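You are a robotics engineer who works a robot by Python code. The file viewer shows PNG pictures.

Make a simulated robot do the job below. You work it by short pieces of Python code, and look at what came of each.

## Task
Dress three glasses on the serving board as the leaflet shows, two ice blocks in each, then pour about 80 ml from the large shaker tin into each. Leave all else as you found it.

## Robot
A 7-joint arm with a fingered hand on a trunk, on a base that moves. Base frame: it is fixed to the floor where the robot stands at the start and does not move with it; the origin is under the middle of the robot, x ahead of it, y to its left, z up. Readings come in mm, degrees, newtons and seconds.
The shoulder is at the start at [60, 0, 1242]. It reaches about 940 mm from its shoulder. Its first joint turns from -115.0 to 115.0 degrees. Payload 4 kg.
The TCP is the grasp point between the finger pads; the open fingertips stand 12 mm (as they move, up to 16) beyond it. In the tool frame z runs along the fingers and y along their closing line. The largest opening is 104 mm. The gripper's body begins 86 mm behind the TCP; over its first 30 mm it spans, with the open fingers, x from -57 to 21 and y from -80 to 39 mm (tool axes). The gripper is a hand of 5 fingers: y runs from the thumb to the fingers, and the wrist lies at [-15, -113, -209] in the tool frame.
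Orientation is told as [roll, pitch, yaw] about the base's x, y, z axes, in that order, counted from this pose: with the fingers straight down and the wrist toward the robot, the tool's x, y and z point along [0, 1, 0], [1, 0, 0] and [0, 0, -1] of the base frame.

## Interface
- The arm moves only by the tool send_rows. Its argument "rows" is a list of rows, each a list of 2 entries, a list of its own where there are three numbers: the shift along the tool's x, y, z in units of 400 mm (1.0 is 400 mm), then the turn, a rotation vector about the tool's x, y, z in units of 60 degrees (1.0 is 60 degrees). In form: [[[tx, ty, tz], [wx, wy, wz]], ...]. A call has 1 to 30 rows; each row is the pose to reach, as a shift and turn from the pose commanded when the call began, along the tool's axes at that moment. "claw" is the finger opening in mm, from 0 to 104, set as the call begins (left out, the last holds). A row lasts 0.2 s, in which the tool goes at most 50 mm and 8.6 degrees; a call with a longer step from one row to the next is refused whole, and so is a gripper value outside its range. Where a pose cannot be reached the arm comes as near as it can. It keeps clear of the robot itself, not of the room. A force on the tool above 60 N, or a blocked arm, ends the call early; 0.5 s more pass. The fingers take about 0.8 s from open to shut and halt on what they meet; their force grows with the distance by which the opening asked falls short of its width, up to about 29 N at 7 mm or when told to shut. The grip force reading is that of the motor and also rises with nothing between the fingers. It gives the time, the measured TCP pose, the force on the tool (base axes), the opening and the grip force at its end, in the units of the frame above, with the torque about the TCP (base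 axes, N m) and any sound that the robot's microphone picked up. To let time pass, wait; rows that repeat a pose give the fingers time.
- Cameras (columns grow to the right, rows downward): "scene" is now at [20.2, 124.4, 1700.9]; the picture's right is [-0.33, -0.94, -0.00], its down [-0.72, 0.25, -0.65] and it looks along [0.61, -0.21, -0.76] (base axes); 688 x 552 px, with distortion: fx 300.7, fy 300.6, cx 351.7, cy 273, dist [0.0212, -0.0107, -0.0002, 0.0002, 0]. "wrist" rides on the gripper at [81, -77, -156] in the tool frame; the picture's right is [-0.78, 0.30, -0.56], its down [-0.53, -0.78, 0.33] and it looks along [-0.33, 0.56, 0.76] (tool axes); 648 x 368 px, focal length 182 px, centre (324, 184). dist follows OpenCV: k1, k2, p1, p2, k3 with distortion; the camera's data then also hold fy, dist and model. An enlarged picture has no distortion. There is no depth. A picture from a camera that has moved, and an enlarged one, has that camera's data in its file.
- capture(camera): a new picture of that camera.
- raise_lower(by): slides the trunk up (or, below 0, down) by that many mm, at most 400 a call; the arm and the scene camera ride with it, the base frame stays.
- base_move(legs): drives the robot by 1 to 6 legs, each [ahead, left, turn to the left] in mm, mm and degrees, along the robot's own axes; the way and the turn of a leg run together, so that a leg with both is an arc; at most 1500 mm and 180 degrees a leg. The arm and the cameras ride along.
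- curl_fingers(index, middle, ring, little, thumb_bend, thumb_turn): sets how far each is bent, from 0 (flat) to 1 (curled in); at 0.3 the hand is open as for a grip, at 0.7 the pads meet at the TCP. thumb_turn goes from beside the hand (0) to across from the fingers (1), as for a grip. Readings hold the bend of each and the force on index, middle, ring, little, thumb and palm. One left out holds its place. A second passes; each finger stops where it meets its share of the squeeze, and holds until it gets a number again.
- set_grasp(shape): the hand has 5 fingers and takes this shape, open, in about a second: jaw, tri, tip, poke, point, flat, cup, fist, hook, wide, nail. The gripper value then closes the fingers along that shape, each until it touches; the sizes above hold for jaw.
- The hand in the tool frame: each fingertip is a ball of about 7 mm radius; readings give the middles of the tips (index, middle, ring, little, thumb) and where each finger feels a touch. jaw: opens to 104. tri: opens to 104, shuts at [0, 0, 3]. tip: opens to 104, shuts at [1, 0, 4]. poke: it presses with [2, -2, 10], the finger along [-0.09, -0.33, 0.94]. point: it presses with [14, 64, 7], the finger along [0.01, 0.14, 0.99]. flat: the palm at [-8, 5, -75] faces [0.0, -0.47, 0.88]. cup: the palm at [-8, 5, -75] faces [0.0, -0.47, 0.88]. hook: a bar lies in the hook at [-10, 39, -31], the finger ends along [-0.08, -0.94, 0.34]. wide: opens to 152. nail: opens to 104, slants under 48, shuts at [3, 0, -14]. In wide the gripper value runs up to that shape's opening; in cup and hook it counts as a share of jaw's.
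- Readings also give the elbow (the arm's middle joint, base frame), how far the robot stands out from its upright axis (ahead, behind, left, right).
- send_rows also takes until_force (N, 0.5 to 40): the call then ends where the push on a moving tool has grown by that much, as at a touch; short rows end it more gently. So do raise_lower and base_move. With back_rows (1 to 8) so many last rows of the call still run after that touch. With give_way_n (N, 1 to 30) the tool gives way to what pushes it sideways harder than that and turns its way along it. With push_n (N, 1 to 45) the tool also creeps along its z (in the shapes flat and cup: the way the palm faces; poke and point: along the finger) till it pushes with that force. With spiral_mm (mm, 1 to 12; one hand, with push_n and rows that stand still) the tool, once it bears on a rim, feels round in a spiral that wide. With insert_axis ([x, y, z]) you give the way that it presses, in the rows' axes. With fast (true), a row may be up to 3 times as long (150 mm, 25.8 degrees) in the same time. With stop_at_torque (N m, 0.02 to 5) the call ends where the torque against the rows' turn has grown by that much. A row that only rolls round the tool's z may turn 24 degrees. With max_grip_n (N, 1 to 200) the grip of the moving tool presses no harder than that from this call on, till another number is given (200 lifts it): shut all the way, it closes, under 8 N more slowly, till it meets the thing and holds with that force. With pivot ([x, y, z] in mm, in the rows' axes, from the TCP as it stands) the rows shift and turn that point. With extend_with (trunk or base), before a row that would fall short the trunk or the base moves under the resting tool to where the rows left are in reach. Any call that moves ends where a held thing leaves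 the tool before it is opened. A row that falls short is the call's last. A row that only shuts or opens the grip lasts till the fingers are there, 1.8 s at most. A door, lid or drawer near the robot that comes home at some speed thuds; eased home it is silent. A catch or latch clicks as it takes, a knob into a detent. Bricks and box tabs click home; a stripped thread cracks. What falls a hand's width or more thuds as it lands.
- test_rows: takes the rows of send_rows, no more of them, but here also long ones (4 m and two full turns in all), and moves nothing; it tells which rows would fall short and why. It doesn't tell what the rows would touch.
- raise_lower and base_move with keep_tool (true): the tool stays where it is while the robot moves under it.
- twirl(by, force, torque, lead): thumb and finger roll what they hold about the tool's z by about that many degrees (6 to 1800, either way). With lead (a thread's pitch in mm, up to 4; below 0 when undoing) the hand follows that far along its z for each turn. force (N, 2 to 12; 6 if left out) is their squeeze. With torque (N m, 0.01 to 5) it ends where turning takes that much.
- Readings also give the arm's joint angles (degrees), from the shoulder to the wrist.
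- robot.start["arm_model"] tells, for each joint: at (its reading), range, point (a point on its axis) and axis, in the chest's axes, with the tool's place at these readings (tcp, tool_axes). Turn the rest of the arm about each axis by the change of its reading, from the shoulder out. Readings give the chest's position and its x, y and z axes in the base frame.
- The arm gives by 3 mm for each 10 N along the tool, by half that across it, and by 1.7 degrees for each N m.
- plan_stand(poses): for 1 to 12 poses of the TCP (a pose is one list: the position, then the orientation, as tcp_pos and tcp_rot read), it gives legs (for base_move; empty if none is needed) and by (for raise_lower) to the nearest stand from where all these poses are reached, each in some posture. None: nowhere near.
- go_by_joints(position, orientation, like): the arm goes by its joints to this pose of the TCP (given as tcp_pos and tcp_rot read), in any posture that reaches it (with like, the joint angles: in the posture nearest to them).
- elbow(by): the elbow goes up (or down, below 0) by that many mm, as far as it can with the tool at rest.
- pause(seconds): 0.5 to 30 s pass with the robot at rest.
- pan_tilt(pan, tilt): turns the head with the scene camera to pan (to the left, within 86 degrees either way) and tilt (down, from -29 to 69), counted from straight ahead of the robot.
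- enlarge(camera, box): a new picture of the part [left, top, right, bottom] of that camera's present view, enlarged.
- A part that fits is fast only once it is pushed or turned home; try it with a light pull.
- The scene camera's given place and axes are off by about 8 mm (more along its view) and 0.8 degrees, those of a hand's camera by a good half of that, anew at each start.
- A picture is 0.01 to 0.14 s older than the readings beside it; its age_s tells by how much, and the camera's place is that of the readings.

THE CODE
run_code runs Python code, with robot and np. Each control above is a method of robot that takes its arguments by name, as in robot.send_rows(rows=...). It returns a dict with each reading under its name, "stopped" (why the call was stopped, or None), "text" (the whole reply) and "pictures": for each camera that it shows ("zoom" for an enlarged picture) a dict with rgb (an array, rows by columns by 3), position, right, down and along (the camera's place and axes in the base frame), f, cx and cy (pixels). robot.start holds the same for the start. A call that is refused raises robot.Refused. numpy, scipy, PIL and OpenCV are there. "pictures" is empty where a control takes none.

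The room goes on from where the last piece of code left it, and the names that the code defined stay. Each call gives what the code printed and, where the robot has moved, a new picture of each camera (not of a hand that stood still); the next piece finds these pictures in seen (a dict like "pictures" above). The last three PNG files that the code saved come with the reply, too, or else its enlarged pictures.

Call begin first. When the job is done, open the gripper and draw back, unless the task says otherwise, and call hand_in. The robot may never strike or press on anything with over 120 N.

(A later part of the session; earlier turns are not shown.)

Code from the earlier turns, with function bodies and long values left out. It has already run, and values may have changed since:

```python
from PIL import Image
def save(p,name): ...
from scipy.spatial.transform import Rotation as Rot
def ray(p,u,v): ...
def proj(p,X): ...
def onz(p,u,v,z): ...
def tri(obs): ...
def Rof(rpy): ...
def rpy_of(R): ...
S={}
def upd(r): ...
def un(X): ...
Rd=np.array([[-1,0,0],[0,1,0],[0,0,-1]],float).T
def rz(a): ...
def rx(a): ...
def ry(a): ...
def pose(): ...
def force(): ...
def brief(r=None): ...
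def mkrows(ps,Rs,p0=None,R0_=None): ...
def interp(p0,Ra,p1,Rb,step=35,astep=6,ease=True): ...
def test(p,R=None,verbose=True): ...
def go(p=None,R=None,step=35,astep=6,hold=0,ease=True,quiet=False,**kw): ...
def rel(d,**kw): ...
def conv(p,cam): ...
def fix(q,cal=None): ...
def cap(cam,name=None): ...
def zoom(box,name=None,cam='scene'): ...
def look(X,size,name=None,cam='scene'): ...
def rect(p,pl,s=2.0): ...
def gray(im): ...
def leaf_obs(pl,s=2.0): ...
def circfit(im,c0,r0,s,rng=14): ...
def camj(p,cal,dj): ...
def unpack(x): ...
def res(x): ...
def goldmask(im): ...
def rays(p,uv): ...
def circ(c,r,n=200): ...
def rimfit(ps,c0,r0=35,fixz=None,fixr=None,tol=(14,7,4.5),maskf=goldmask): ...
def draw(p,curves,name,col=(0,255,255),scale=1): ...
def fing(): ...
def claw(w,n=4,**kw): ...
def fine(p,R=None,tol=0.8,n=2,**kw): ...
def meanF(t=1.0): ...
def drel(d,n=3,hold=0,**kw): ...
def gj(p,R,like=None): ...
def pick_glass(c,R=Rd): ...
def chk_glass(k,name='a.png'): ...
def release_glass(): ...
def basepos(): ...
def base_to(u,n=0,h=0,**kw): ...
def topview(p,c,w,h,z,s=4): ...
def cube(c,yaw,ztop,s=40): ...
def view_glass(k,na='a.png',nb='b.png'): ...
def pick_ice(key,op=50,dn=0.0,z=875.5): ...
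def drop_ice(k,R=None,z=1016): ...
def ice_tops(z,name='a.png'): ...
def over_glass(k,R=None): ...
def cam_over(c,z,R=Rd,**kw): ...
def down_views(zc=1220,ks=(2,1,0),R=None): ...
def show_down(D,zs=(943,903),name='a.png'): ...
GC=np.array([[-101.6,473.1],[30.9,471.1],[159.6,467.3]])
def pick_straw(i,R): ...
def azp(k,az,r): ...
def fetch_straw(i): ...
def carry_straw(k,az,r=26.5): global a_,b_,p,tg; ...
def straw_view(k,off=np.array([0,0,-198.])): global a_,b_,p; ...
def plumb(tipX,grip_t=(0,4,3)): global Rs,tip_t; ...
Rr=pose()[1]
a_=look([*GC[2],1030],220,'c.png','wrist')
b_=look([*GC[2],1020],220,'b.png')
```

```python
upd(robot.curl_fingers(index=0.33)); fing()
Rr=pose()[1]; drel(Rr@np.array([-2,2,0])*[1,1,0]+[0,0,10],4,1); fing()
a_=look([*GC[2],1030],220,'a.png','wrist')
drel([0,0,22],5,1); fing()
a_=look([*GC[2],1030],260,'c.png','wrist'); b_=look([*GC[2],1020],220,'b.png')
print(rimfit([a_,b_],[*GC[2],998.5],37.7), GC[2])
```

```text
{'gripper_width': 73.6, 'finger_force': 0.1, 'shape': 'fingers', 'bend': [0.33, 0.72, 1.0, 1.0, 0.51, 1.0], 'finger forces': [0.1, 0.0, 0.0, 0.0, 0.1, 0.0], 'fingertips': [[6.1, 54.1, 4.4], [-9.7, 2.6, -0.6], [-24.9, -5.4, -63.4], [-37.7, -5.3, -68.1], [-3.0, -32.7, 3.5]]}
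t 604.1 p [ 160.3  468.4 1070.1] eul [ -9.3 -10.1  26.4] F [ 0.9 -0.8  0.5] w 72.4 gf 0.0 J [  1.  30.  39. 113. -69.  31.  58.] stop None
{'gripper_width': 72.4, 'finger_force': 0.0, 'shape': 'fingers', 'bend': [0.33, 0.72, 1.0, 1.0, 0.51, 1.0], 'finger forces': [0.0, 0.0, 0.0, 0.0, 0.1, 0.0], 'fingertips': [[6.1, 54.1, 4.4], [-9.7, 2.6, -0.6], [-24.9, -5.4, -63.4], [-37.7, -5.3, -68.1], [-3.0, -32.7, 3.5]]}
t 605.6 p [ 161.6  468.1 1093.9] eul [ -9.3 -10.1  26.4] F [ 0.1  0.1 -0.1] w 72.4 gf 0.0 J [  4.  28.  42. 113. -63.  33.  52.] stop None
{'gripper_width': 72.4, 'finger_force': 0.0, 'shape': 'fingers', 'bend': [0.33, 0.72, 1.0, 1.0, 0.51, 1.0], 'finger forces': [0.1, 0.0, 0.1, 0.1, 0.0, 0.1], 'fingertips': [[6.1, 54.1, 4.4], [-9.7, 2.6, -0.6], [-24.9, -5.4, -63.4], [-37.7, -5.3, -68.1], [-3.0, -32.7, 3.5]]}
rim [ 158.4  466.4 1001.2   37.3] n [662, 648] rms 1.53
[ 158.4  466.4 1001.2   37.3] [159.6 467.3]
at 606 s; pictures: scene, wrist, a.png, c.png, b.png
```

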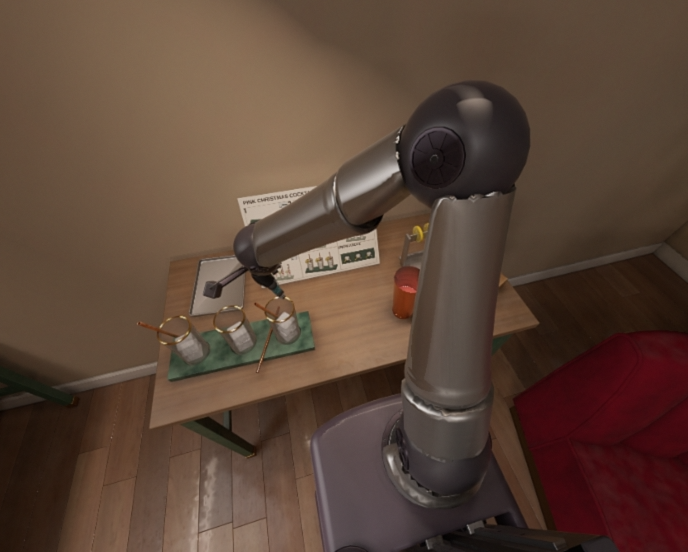

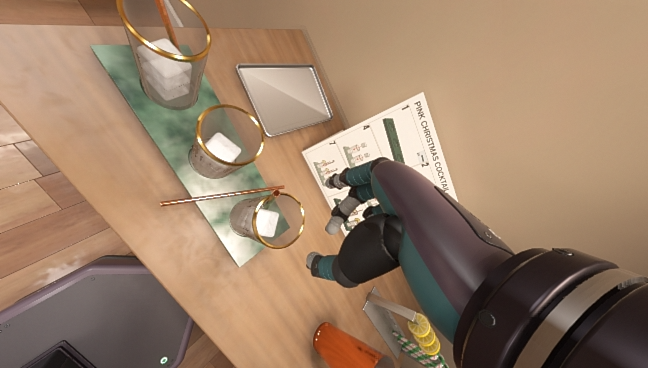

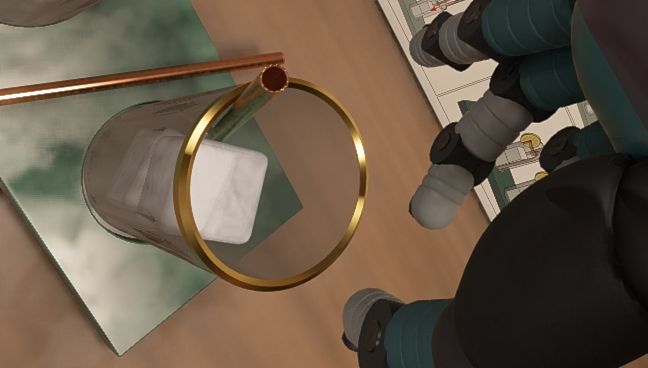

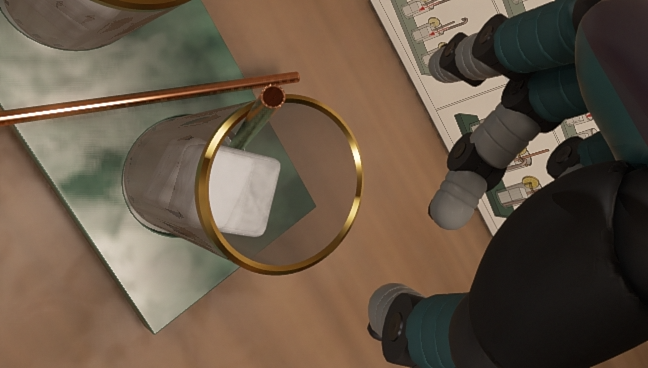

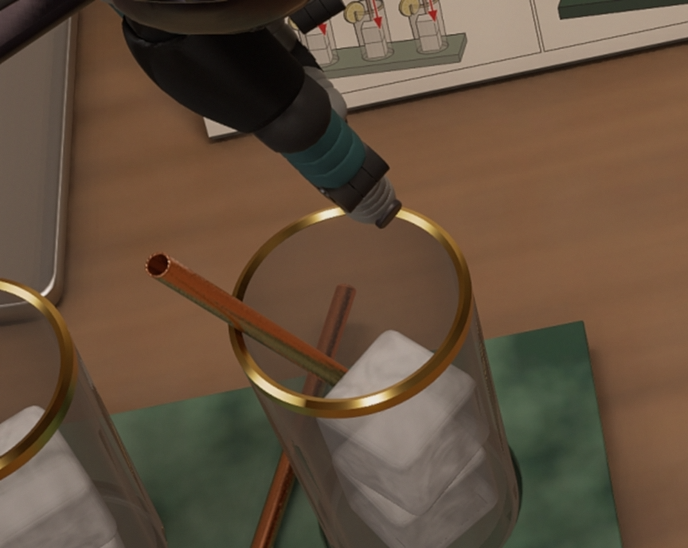

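```python
drel([0,0,50],4)
go([200,520,1160],Rd,quiet=True)
upd(robot.set_grasp(shape='tip')); claw(40,3); fing()
go([200,500,1130],Rd,quiet=True)
a_=look([95,460,865],480,None,'wrist'); b_=look([95,460,865],380,None)
Image.fromarray(np.hstack([topview(x,(90,460),200,260,865,3) for x in (a_,b_)])).save('a.png')
```

```text
t 606.9 p [ 161.4  467.8 1143.7] eul [ -9.2 -10.   26.4] F [ 0.4 -1.   1. ] w 72.4 gf 0.1 J [ 11.  23.  50. 110. -52.  38.  42.] stop None
{'gripper_width': 38.7, 'finger_force': 0.0, 'shape': 'tip', 'bend': [0.54, 0.93, 0.95, 0.96, 0.56, 1.0], 'finger forces': [0.1, 0.0, 0.0, 0.0, 0.1, 0.0], 'fingertips': [[-0.2, 26.5, 3.2], [-8.6, -4.3, -46.5], [-25.6, -6.9, -56.0], [-36.2, -8.0, -62.0], [-0.5, -28.4, 2.4]]}
at 613 s; pictures: scene, wrist, a.png
```

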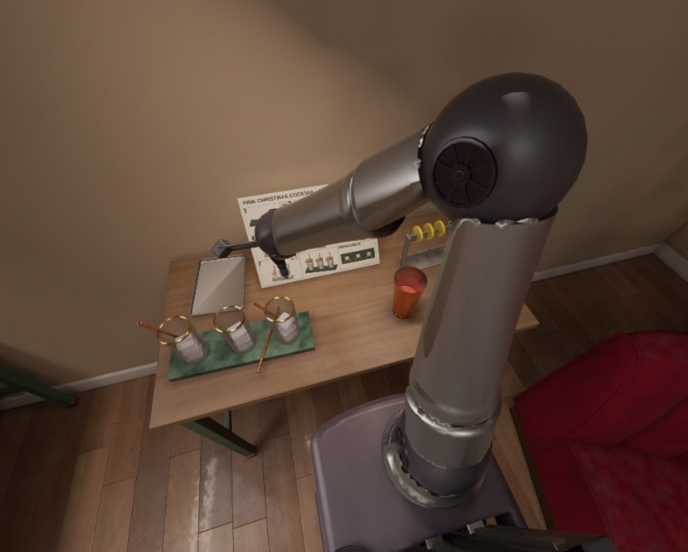

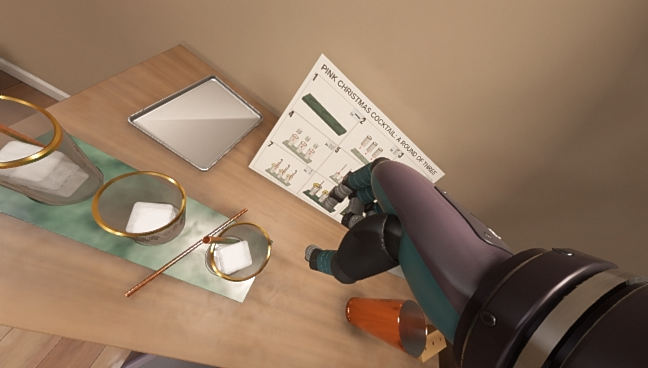

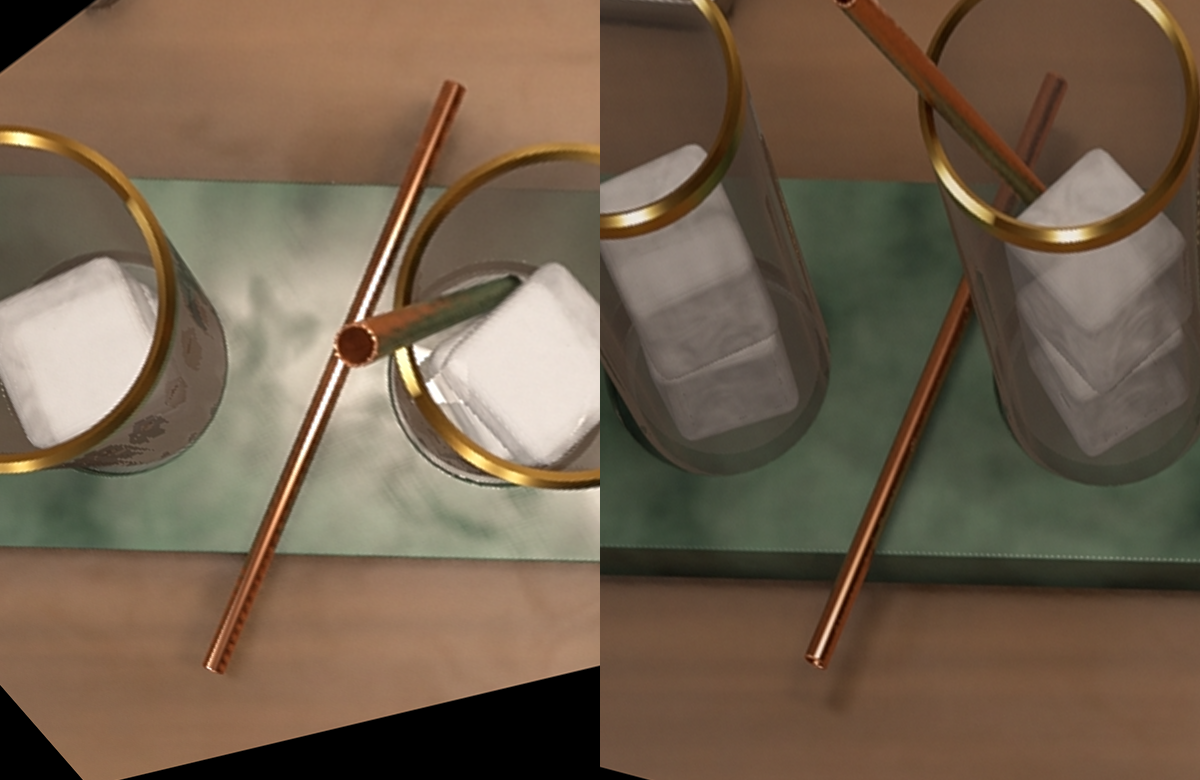

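```python
go([420,500,1180],Rd,quiet=True)
base_to(0,-120)
upd(robot.pan_tilt(pan=-10,tilt=52))
E0=np.array([62,368.5,865.5]); dS=np.array([np.cos(np.radians(67.6)),np.sin(np.radians(67.6)),0])
RP=rz(67.6)@ry(-30)@Rd
GP=E0+14*dS-3*RP[:,2]
claw(30,2)
t=test([80,330,1120],RP)
```

```text
base (array([   5.5, -120.9]), np.float64(-0.33960638083125616)) None
t 617.9 p [  56.6  379.7 1177.7] eul [ 0.1  0.1 -0.3] F [ 0.6 -0.3 -0.6] w 39.1 gf 0.0 J [ 69.  14.  64. 117. -21.  20.   8.] stop None
every row is in reach
fingertips at the last pose, as now bent (base frame): [[271.0, 213.0, 1116.0], [267.0, 183.0, 1165.0], [277.0, 185.0, 1180.0], [283.0, 187.0, 1192.0], [290.0, 175.0, 1117.0]]
at 620 s; pictures: scene, wrist
```

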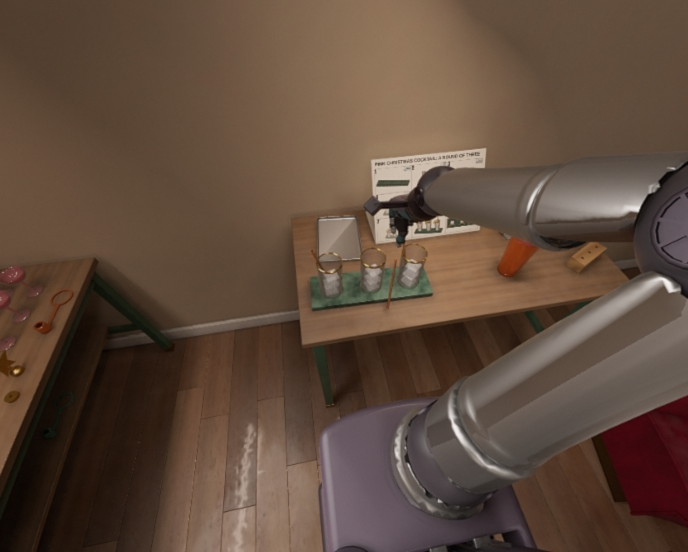

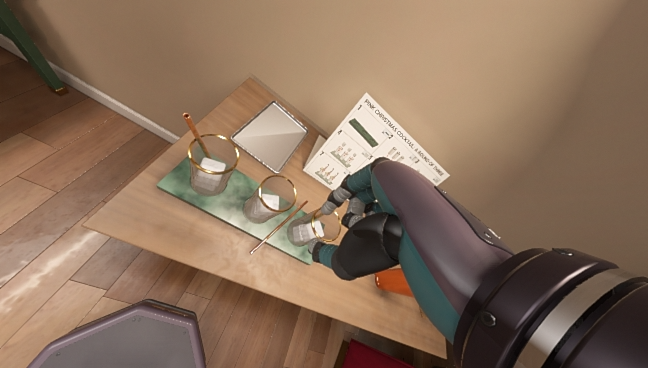

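```python
go([60,335,1120],RP,step=25,astep=5)
test(GP,RP)
go([55,340,960],RP,step=20,quiet=True)
fine(GP-30*RP[:,2],RP,step=12)
cs=[np.array([E0,E0+210*dS]),np.array([E0+14*dS])]
a_=look(E0+14*dS,160,None,'wrist'); b_=look(E0+14*dS,200,None); draw(a_,cs,'a.png'); draw(b_,cs,'b.png'); fing()
```

```text
t 623.7 p [  61.2  335.6 1120.9] eul [  0.1 -29.9  67.3] F [-0.8 -0.7  0.1] w 29.6 gf 0.1 J [ 92.  53.  88. 128. -50.  21. -57.] stop None
every row is in reach
fingertips at the last pose, as now bent (base frame): [[294.0, 261.0, 864.0], [289.0, 230.0, 913.0], [299.0, 232.0, 928.0], [305.0, 233.0, 939.0], [313.0, 221.0, 865.0]]
t 628.4 p [ 63.7 367.6 895.3] eul [  0.2 -29.8  67.7] F [0.2 0.5 0.5] w 29.6 gf 0.1 J [ 54.  65.  33. 118. -56. -18. -64.] stop None
  !! off by 3.2 0.4
t 629.2 p [ 61.5 365.7 894.1] eul [  0.  -30.2  67.5] F [ 0.5 -0.7  0.2] w 29.6 gf 0.0 J [ 52.  64.  32. 118. -53. -20. -66.] stop None
{'gripper_width': 29.6, 'finger_force': 0.0, 'shape': 'tip', 'bend': [0.58, 0.93, 0.95, 0.96, 0.59, 1.0], 'finger forces': [0.1, 0.1, 0.0, 0.1, 0.0, 0.1], 'fingertips': [[0.2, 21.0, 3.8], [-8.6, -4.3, -46.5], [-25.6, -6.9, -56.0], [-36.2, -8.0, -62.0], [-0.3, -22.7, 4.3]]}
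at 629 s; pictures: scene, wrist, a.png, b.png
```

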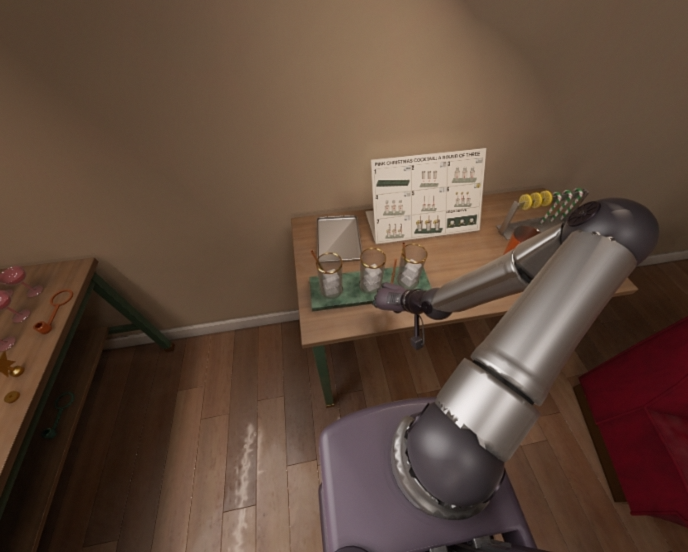

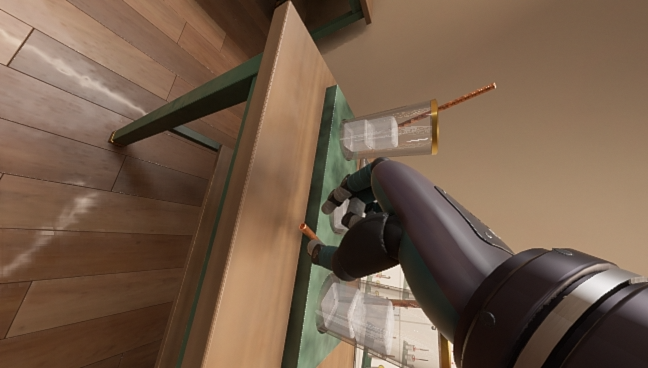

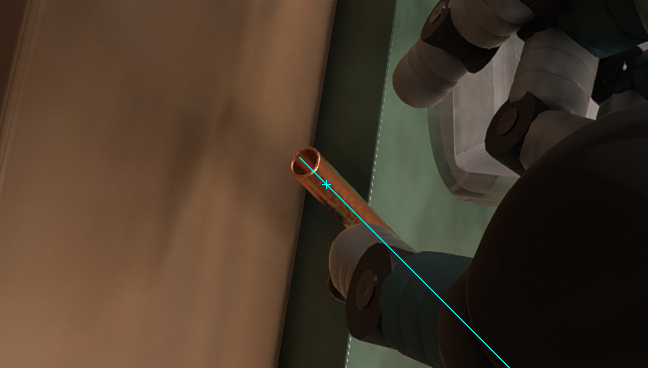

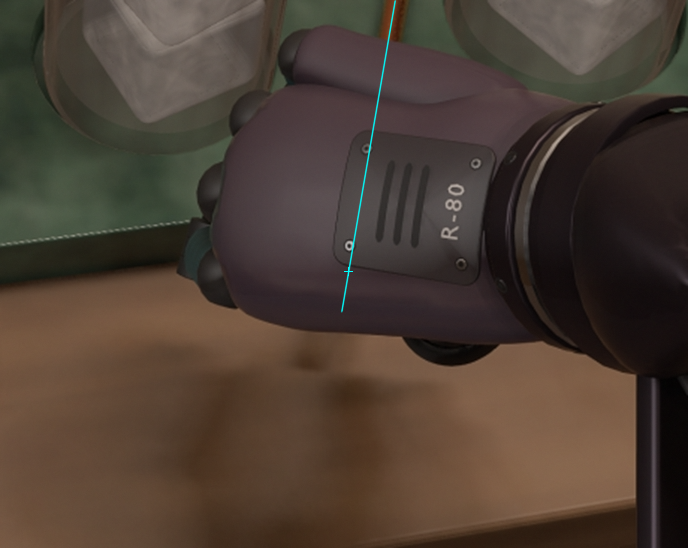

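```python
GP=E0+16*dS-3*RP[:,2]
go(GP,RP,step=4,until_force=2)
if not S['stopped']:
    fine(GP,RP,tol=1.0,n=1)
    claw(0,6,max_grip_n=8); fing()
    a_=look(E0+14*dS,140,'a.png','wrist')
    drel([0,0,20],6,1); fing()
    b_=look([100,465,880],330,'b.png'); a_=look(E0+14*dS+[0,0,20],140,'c.png','wrist')
```

```text
t 631.6 p [ 64.9 381.7 867.4] eul [ -0.  -30.2  67.6] F [ 0.7 -0.   0.3] w 29.6 gf 0.1 J [ 51.  69.  31. 113. -55. -20. -65.] stop None
t 632.2 p [ 67.4 382.1 868.2] eul [  0.  -29.8  67.6] F [ 0.2 -0.4 -0.4] w 29.6 gf 0.1 J [ 52.  69.  32. 113. -56. -18. -64.] stop None
{'gripper_width': 3.5, 'finger_force': 8.0, 'shape': 'tip', 'bend': [0.69, 1.0, 1.0, 1.0, 0.68, 1.0], 'finger forces': [7.4, 0.2, 0.1, 0.1, 7.4, 0.1], 'fingertips': [[1.5, 7.6, 4.5], [-8.8, -3.4, -58.0], [-24.9, -6.8, -65.4], [-35.5, -6.7, -70.2], [0.1, -10.1, 2.8]], 'touch': [[1.4, 3.6, 2.9], None, None, None, [-0.1, -3.8, 2.6]]}
t 636.6 p [ 67.9 381.3 889. ] eul [  0.  -29.7  67.6] F [ 0.  -0.6  0.5] w 3.5 gf 7.5 J [ 53.  66.  34. 114. -57. -17. -62.] stop None
{'gripper_width': 3.5, 'finger_force': 7.5, 'shape': 'tip', 'bend': [0.69, 1.0, 1.0, 1.0, 0.68, 1.0], 'finger forces': [7.4, 0.0, 0.0, 0.0, 7.3, 0.0], 'fingertips': [[1.5, 7.6, 4.5], [-8.7, -2.2, -59.0], [-25.1, -4.0, -65.9], [-37.7, -4.6, -69.8], [0.1, -10.1, 2.8]], 'touch': [[1.2, 2.3, 3.4], None, None, None, [0.2, -3.9, 2.7]]}
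at 637 s; pictures: scene, wrist, a.png, b.png, c.png
```

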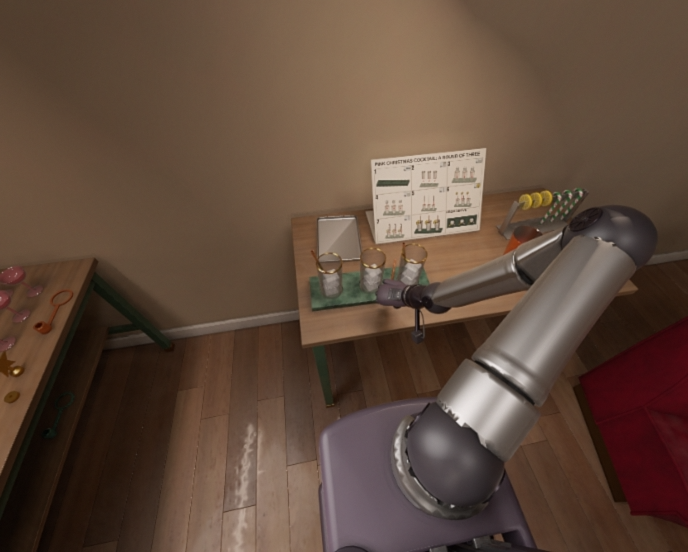

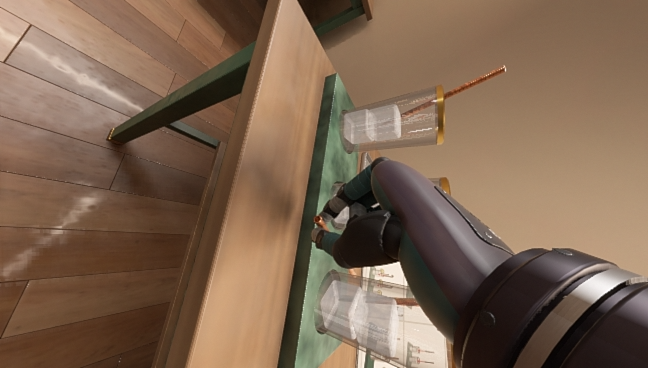

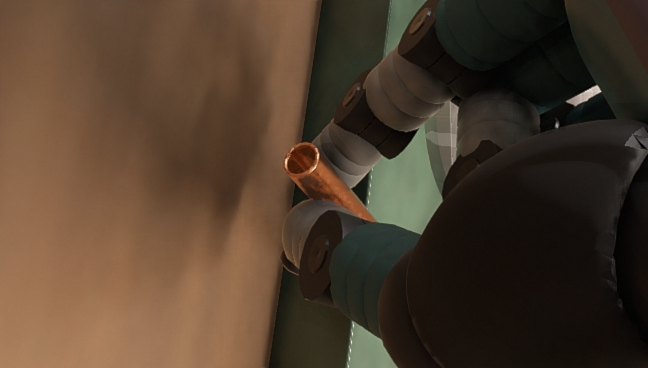

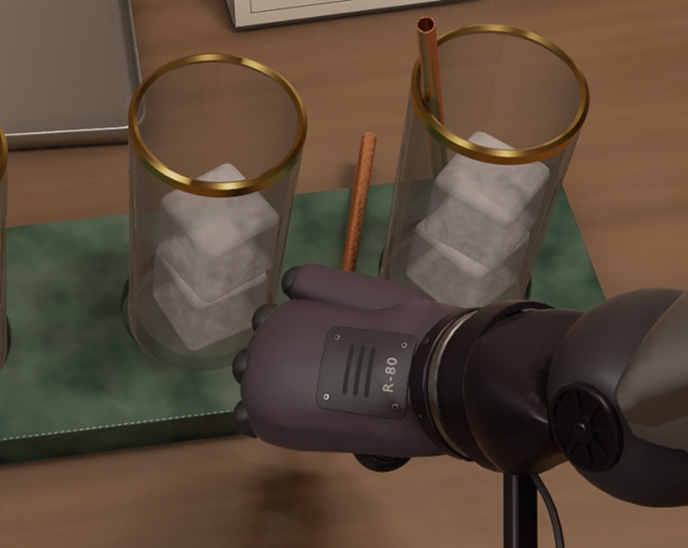

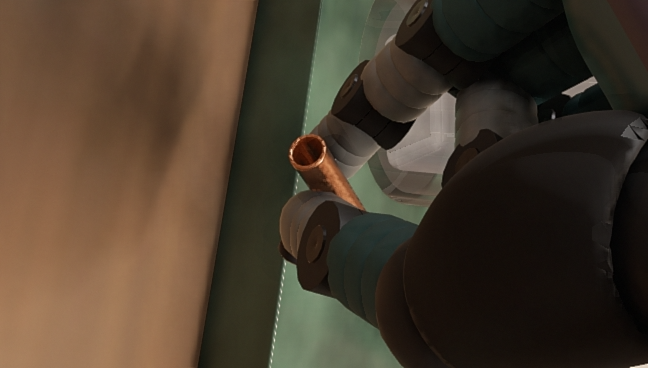

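```python
print(onz(b_,368,134,861))
p,_=pose()
go(p+[0,0,70]-8*dS,RP,step=6); fing()
b_=look([90,440,900],330,'a.png')
go(p+[0,0,130]-12*dS,RP,step=6); fing()
b_=look([90,420,930],330,'b.png')
```

```text
[140.1 564.  861. ]
t 639.7 p [ 65.4 374.8 958.1] eul [ -0.1 -30.   67.7] F [-0.1  0.9  0. ] w 3.6 gf 3.8 J [ 61.  57.  43. 121. -60. -10. -56.] stop None
{'gripper_width': 3.6, 'finger_force': 3.8, 'shape': 'tip', 'bend': [0.69, 0.99, 1.0, 1.0, 0.68, 1.0], 'finger forces': [3.1, 0.1, 0.1, 0.1, 3.2, 0.0], 'fingertips': [[1.5, 7.6, 4.5], [-9.2, -2.9, -55.3], [-24.9, -6.0, -63.3], [-36.0, -5.8, -68.0], [1.1, -10.0, 3.1]], 'touch': [[0.4, 3.5, 2.6], None, None, None, [0.3, -3.3, 2.3]]}
t 642.9 p [  63.7  368.5 1019. ] eul [  0.  -30.   67.7] F [ 0.2 -0.2  0.7] w 0.3 gf 8.4 J [ 72.  54.  60. 124. -62.   2. -52.] stop None
{'gripper_width': 0.3, 'finger_force': 8.4, 'shape': 'tip', 'bend': [0.7, 0.95, 0.97, 0.99, 0.7, 1.0], 'finger forces': [0.1, 0.1, 0.0, 0.0, 0.0, 0.0], 'fingertips': [[2.0, 3.3, 4.4], [-8.7, -2.4, -51.1], [-25.2, -6.1, -59.0], [-35.7, -7.9, -64.9], [0.5, -5.5, 2.6]]}
at 643 s; pictures: scene, wrist, a.png, b.png
```

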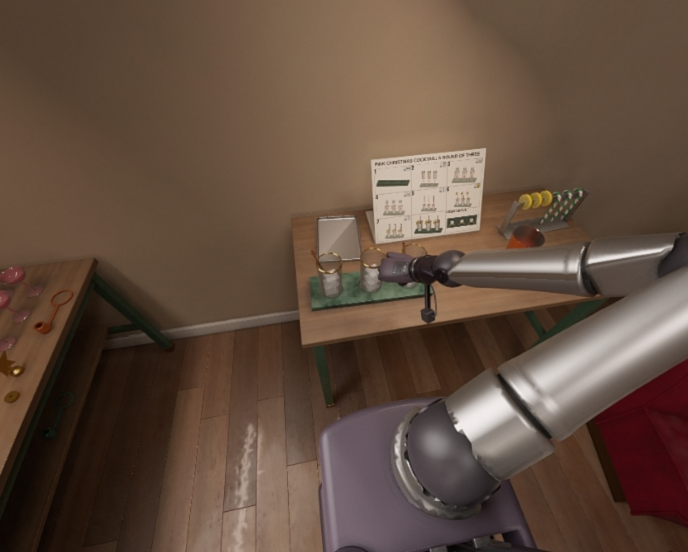

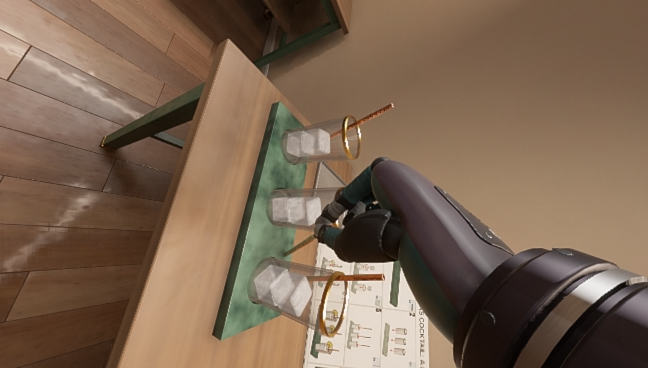

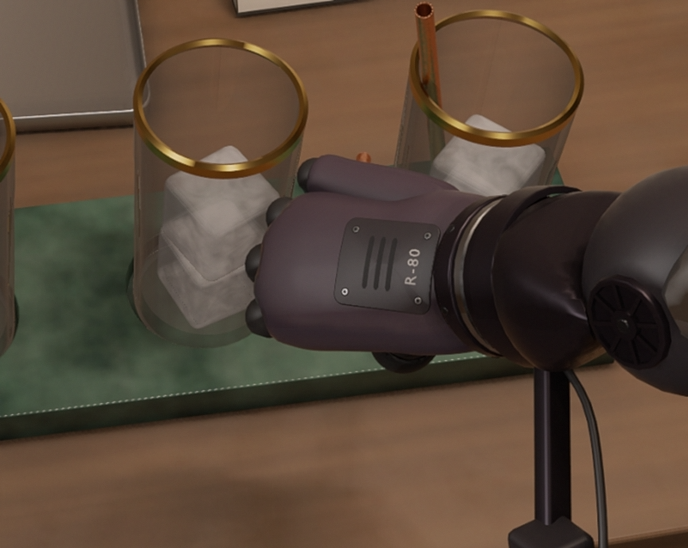

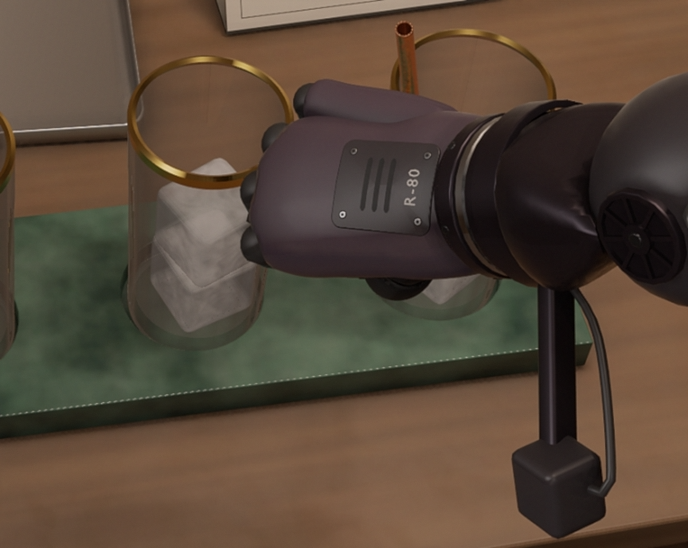

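```python
p,Rr=pose()
a_=look(p,110,'a.png','wrist'); c_=zoom([255,180,385,275],'c.png','wrist')
print(S['text'])
```

```text
t: 642.9
tcp_pos: [291.7, 234.0, 1019.0]
tcp_rot: [-30.0, 0.0, 116.2]
ft_force: [0.0, -0.3, 0.7]
wrist_torque: [0.01, 0.0, 0.0]
gripper_width: 0.3
finger_force: 8.4
shape: tip
bend: [0.7, 0.95, 0.97, 0.99, 0.7, 1.0]
finger forces: [0.1, 0.1, 0.0, 0.0, 0.0, 0.0]
fingertips: [[2.0, 3.3, 4.4], [-8.7, -2.4, -51.1], [-25.2, -6.1, -59.0], [-35.7, -7.9, -64.9], [0.5, -5.5, 2.6]]
joint angles: [72.2, 54.2, 59.5, 123.8, -61.6, 1.9, -52.5]
elbow: [220.1, -166.2, 1441.6]
joints allow a turn about the tool's z of: [320.0, -270.0]
trunk travel left (down, up): [-818.0, 172.0]
robot x, y, heading: [-79.6, -96.9, 48.3]
stands out: [525.0, 276.0, 276.0, 354.0]
chest position: [-76.3, -93.3, 1237.9]
chest axes: [[0.6663, 0.7456, -0.001], [-0.7456, 0.6663, 0.0004], [0.0009, 0.0005, 1.0]]
head pan, tilt: [-10.0, 51.9]
at 643 s; pictures: a.png, c.png
```

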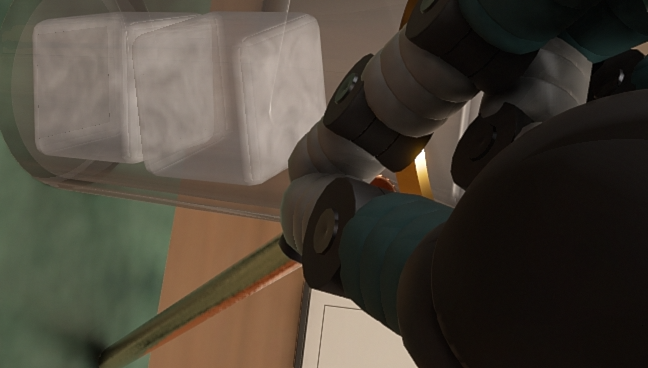

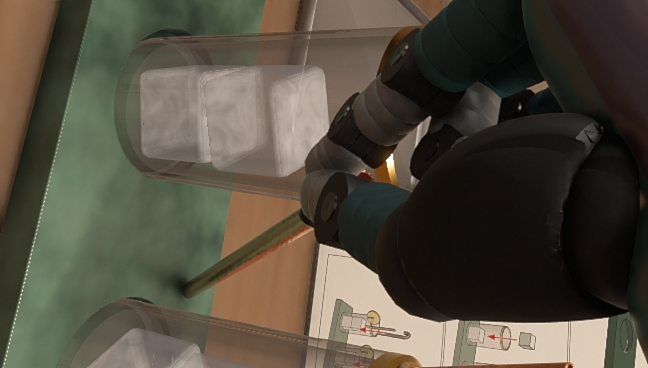

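```python
foot=onz(c_,187,292,863.5); print('foot',foot)
o,d=ray(a_,385,184)
ts=np.linspace(120,260,1401); L=np.linalg.norm(o+ts[:,None]*d-foot,axis=1); 
i=np.argmin(np.abs(L-210)); top=o+ts[i]*d; print('top',top,L[i],'tool',Rr.T@(top-p),'axis tool',Rr.T@(foot-top)/210)
v=top-foot; print('elev',np.degrees(np.arcsin(v[2]/210)),'az',np.degrees(np.arctan2(-v[1],-v[0])))
for q in ([2,3.3,4.4],[.5,-5.5,2.6]):
    w=p+Rr@np.array(q)-top; s=w@(-v)/210; print('ball: along',s,'dist',np.linalg.norm(w+s*v/210))
```

```text
foot [122.4 508.1 863.5]
top [  62.   384.5 1022.2] 209.995446582449 tool [-13.8   7.7   4.3] axis tool [-0.2 -0.   1. ]
elev 49.07483167226302 az 63.9769306549188
ball: along -2.7385903660413704 dist 16.22034722832229
ball: along -3.852943392428877 dist 19.193519943082126
at 643 s; pictures: none, as the robot has not moved
```

```python
hd=-v*[1,1,0]; hd/=np.linalg.norm(hd)
axis=np.cross(hd,[0,0,1.])   # turning about it lowers the top
def swing(deg,handdeg,n):
    p0,Ra=pose(); ct=p0+Ra@np.array([-10,6,3.])
    ps=[];Rs_=[]
    for s in np.r_[0.5/n,np.arange(1,n+1)/n]:
        Q=Rot.from_rotvec(axis*np.radians(deg*s)).as_matrix(); Qh=Rot.from_rotvec(axis*np.radians(handdeg*s)).as_matrix()
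        c=foot+Q@(ct-foot)*(1-0.004*s); R_=Qh@Ra; ps.append(c-R_@np.array([-10,6,3.])); Rs_.append(R_)
    return ps,Rs_
ps,Rs_=swing(12,12,12); print(ps[-1]); print(robot.test_rows(rows=mkrows(ps,Rs_))['text'])
upd(robot.send_rows(rows=mkrows(ps,Rs_))); brief()
p,Rr=pose(); a_=look(p,110,'a.png','wrist'); c_=zoom([255,180,385,275],'c.png','wrist')
```

```text
[ 51.3 343.  983.7]
every row is in reach
fingertips at the last pose, as now bent (base frame): [[266.0, 228.0, 980.0], [242.0, 210.0, 1028.0], [250.0, 210.0, 1045.0], [254.0, 211.0, 1056.0], [270.0, 221.0, 982.0]]
t 644.7 p [  59.2  360.5 1007.9] eul [ -0.2 -33.9  67.6] F [-0.9 -0.1 -0.7] w 0.3 gf 8.0 J [ 63.  47.  46. 127. -57. -13. -55.] stop stopped in row 7: the held thing left the tool; the commanded pose is now the measured one heard:thud
at 645 s; pictures: scene, wrist, a.png, c.png
```

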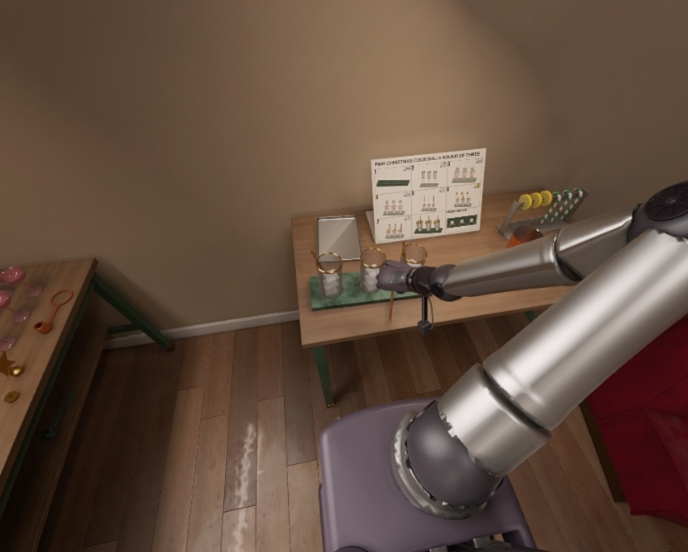

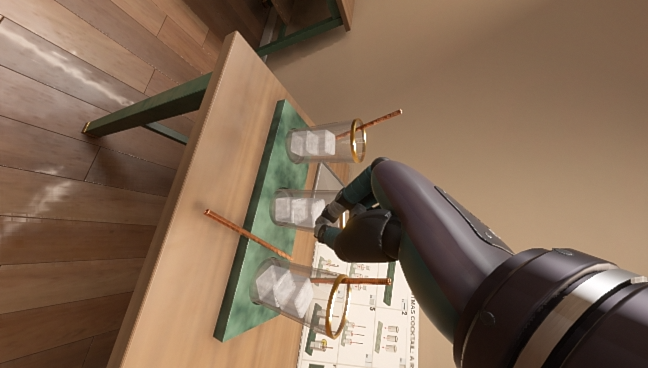

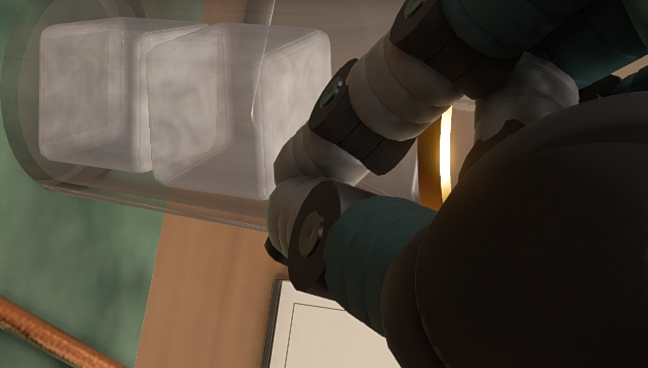

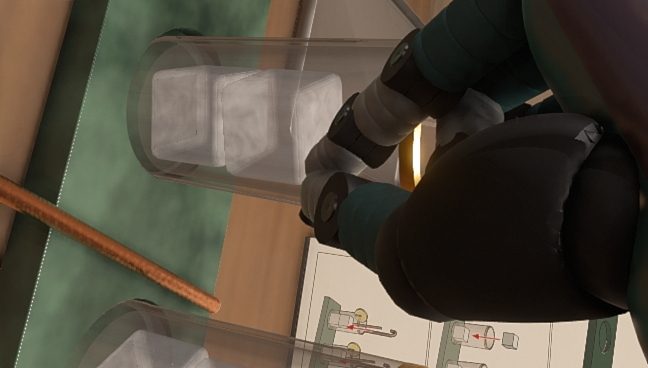

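```python
w1=cap('wrist'); w1z=zoom([195,190,345,275],None,'wrist')
go([120,340,1060],RP,step=20,quiet=True)
go([220,370,1130],rz(40)@Rd,step=20,quiet=True)
upd(robot.set_grasp(shape='tri')); claw(30,3,max_grip_n=12)
a_=look([90,420,865],480,None,'wrist'); b_=look([90,420,865],380,None)
Image.fromarray(np.hstack([topview(x,(90,430),160,260,865,3) for x in (a_,b_,w1z)])).save('a.png')
```

```text
at 653 s; pictures: scene, wrist, a.png
```

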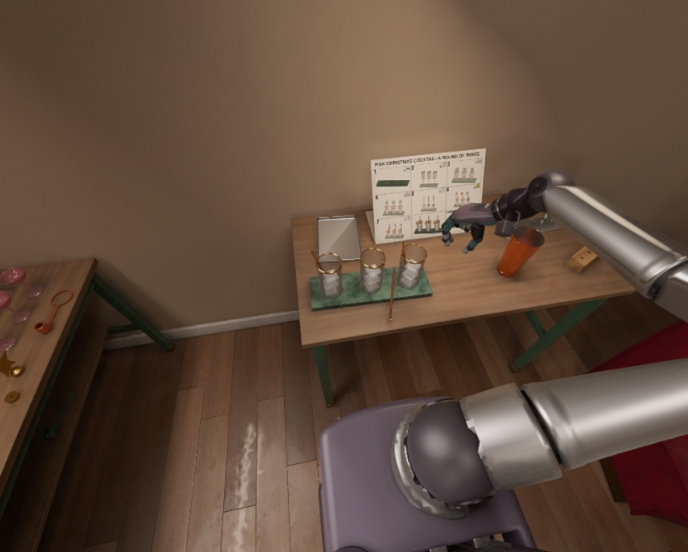

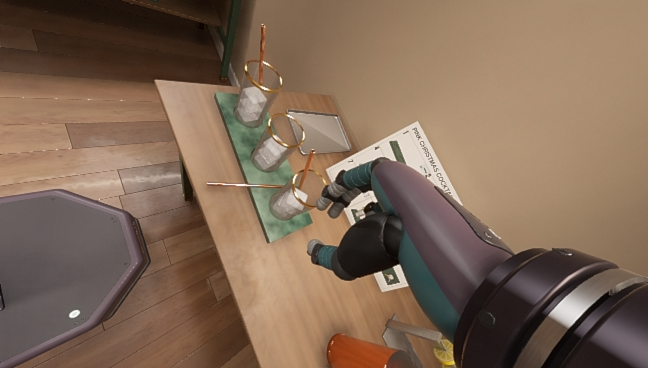

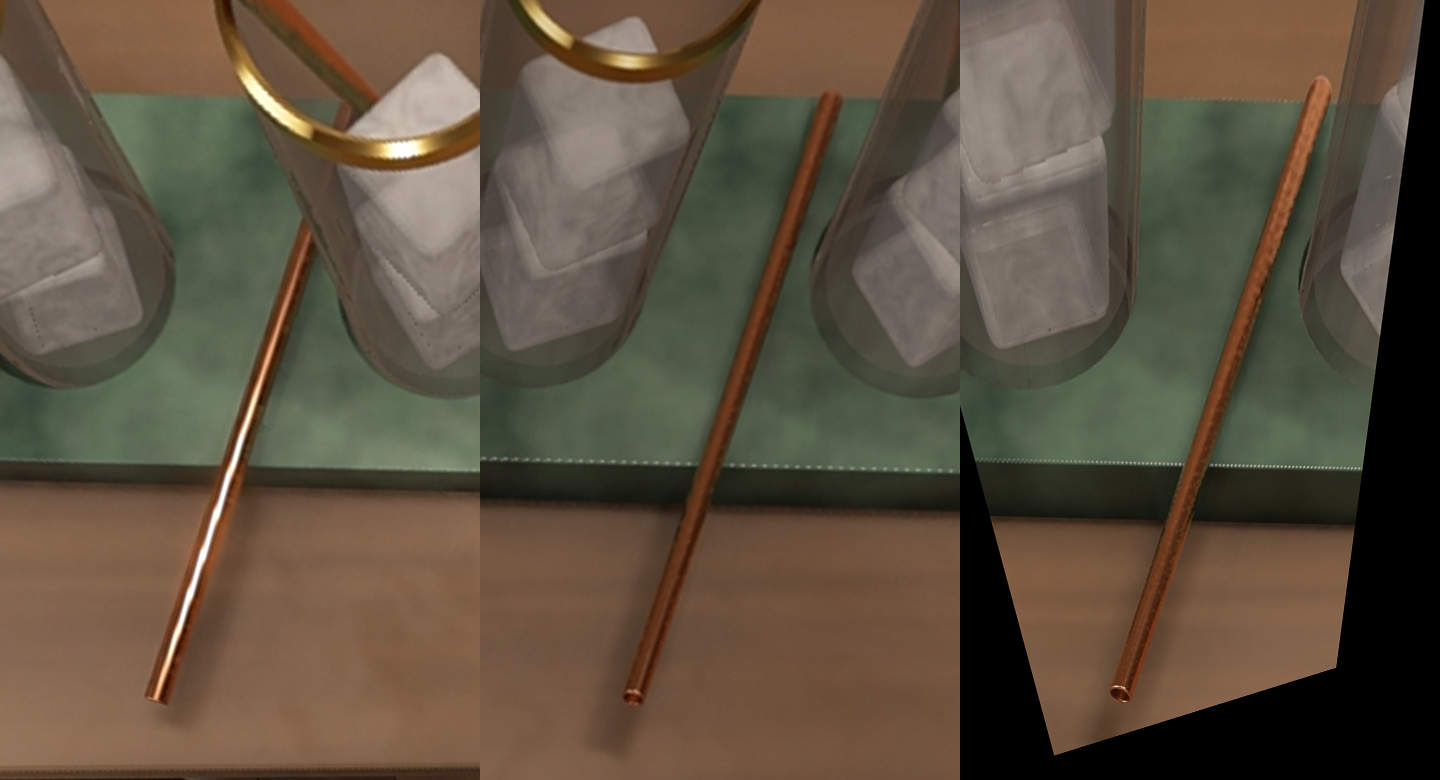

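```python
E0=np.array([62,327.5,865.5]); dS=np.array([np.cos(np.radians(72)),np.sin(np.radians(72)),0])
RP=rz(72)@Rd
GP=E0+30*dS+[0,0,3.3]
go([70,335,1100],RP,step=25,astep=5,quiet=True)
go([68,345,950],RP,step=20,quiet=True)
fine(GP+[0,0,22],RP,step=12)
cs=[np.array([E0,E0+210*dS]),np.array([E0+30*dS])]
a_=look(E0+30*dS,160,None,'wrist'); draw(a_,cs,'a.png'); fing()
```

```text
t 660.7 p [ 70.9 356.9 890.7] eul [ 0.  -0.1 72.1] F [-0.6  0.  -0.8] w 29.4 gf 0.1 J [ 70.  87.  64.  99. -53.  42. -67.] stop None
{'gripper_width': 29.4, 'finger_force': 0.1, 'shape': 'tri', 'bend': [0.58, 0.59, 0.95, 0.96, 0.59, 1.0], 'finger forces': [0.0, 0.0, 0.0, 0.0, 0.0, 0.0], 'fingertips': [[7.7, 21.9, 3.2], [-9.3, 22.6, 4.2], [-24.9, -6.8, -55.0], [-37.7, -8.3, -61.3], [0.8, -22.7, 3.1]]}
at 661 s; pictures: scene, wrist, a.png
```

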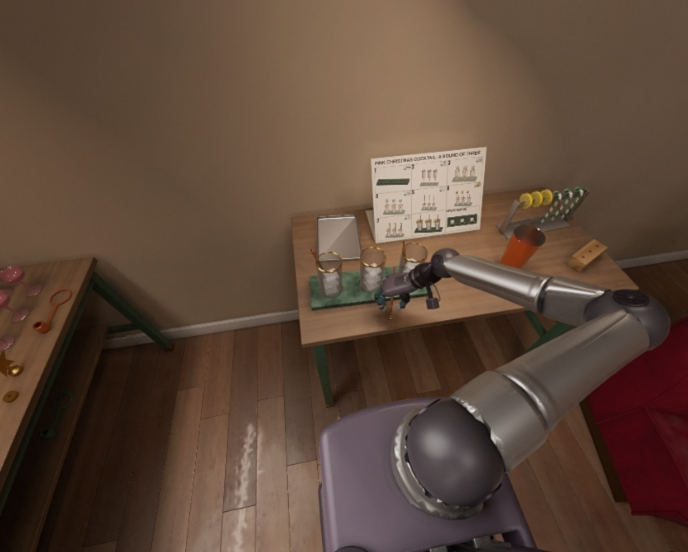

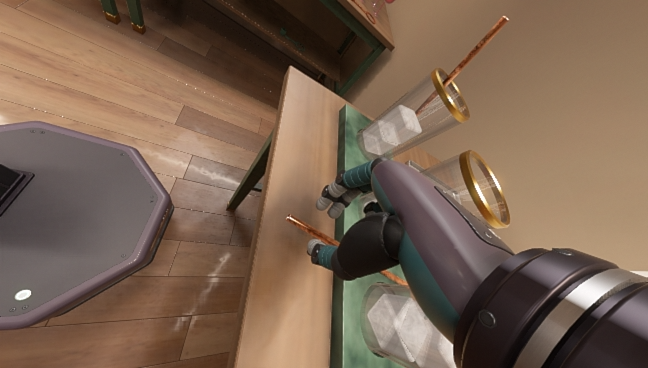

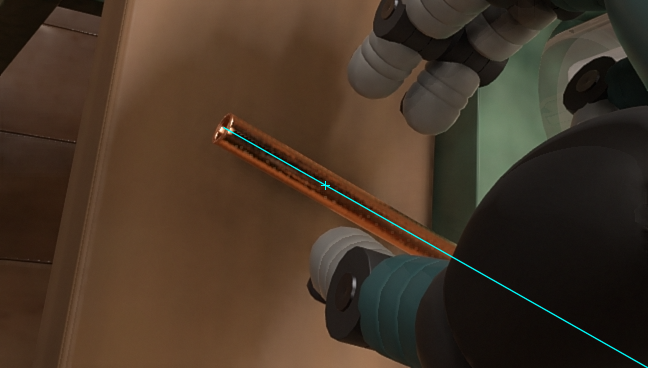

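```python
GP=E0+30*dS+[0,0,2.5]
go(GP,RP,step=4,until_force=2)
if not S['stopped']:
    fine(GP,RP,tol=0.8,n=2)
    claw(0,6,max_grip_n=12); fing()
    a_=look(E0+30*dS,160,'a.png','wrist')
    drel([0,0,15],6,1); fing(); upd(robot.pause(seconds=1)); fing()
    b_=look([100,440,880],330,'b.png'); a_=look(E0+30*dS+[0,0,15],160,'c.png','wrist')
```

```text
t 662.9 p [ 71.4 354.1 867.7] eul [ 0.  -0.1 72.2] F [-0.2 -0.2 -0.2] w 29.4 gf 0.2 J [ 69.  89.  62.  98. -54.  41. -69.] stop None
t 663.4 p [ 70.9 356.  868.7] eul [ 0.  -0.1 72.1] F [0.6 0.7 0.5] w 29.4 gf 0.0 J [ 69.  89.  62.  97. -54.  41. -69.] stop None
{'gripper_width': 1.2, 'finger_force': 11.7, 'shape': 'tri', 'bend': [0.69, 0.7, 1.0, 1.0, 0.68, 1.0], 'finger forces': [6.2, 5.5, 0.1, 0.1, 12.2, 0.0], 'fingertips': [[8.8, 6.2, 4.3], [-7.6, 8.2, 3.3], [-25.1, -6.3, -63.4], [-36.0, -7.0, -68.1], [0.6, -9.7, 3.2]], 'touch': [[8.9, 2.6, 3.0], [-8.9, 2.9, 1.6], None, None, [1.0, -4.8, 3.0]]}
t 667.3 p [ 69.8 356.9 884. ] eul [ 0.   0.  71.8] F [-0.4 -0.   0.1] w 1.5 gf 12.0 J [ 69.  87.  63.  98. -53.  41. -68.] stop None
{'gripper_width': 1.5, 'finger_force': 12.0, 'shape': 'tri', 'bend': [0.7, 0.7, 1.0, 1.0, 0.68, 1.0], 'finger forces': [6.0, 5.5, 0.0, 0.1, 11.7, 0.0], 'fingertips': [[8.8, 6.2, 4.3], [-7.6, 8.2, 3.3], [-24.8, -4.5, -65.8], [-36.8, -5.0, -70.7], [0.6, -9.7, 3.2]], 'touch': [[8.9, 1.9, 2.7], [-8.8, 3.2, 2.2], None, None, [0.0, -5.3, 2.1]]}
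{'gripper_width': 1.5, 'finger_force': 12.0, 'shape': 'tri', 'bend': [0.7, 0.7, 1.0, 1.0, 0.68, 1.0], 'finger forces': [6.0, 5.4, 0.0, 0.0, 11.6, 0.1], 'fingertips': [[8.8, 6.2, 4.3], [-7.6, 8.2, 3.3], [-24.8, -4.5, -65.8], [-36.8, -5.0, -70.7], [0.6, -9.7, 3.2]], 'touch': [[9.4, 1.8, 0.9], [-9.3, 2.6, 2.2], None, None, [0.3, -4.4, 2.2]]}
at 668 s; pictures: scene, wrist, a.png, b.png, c.png
```

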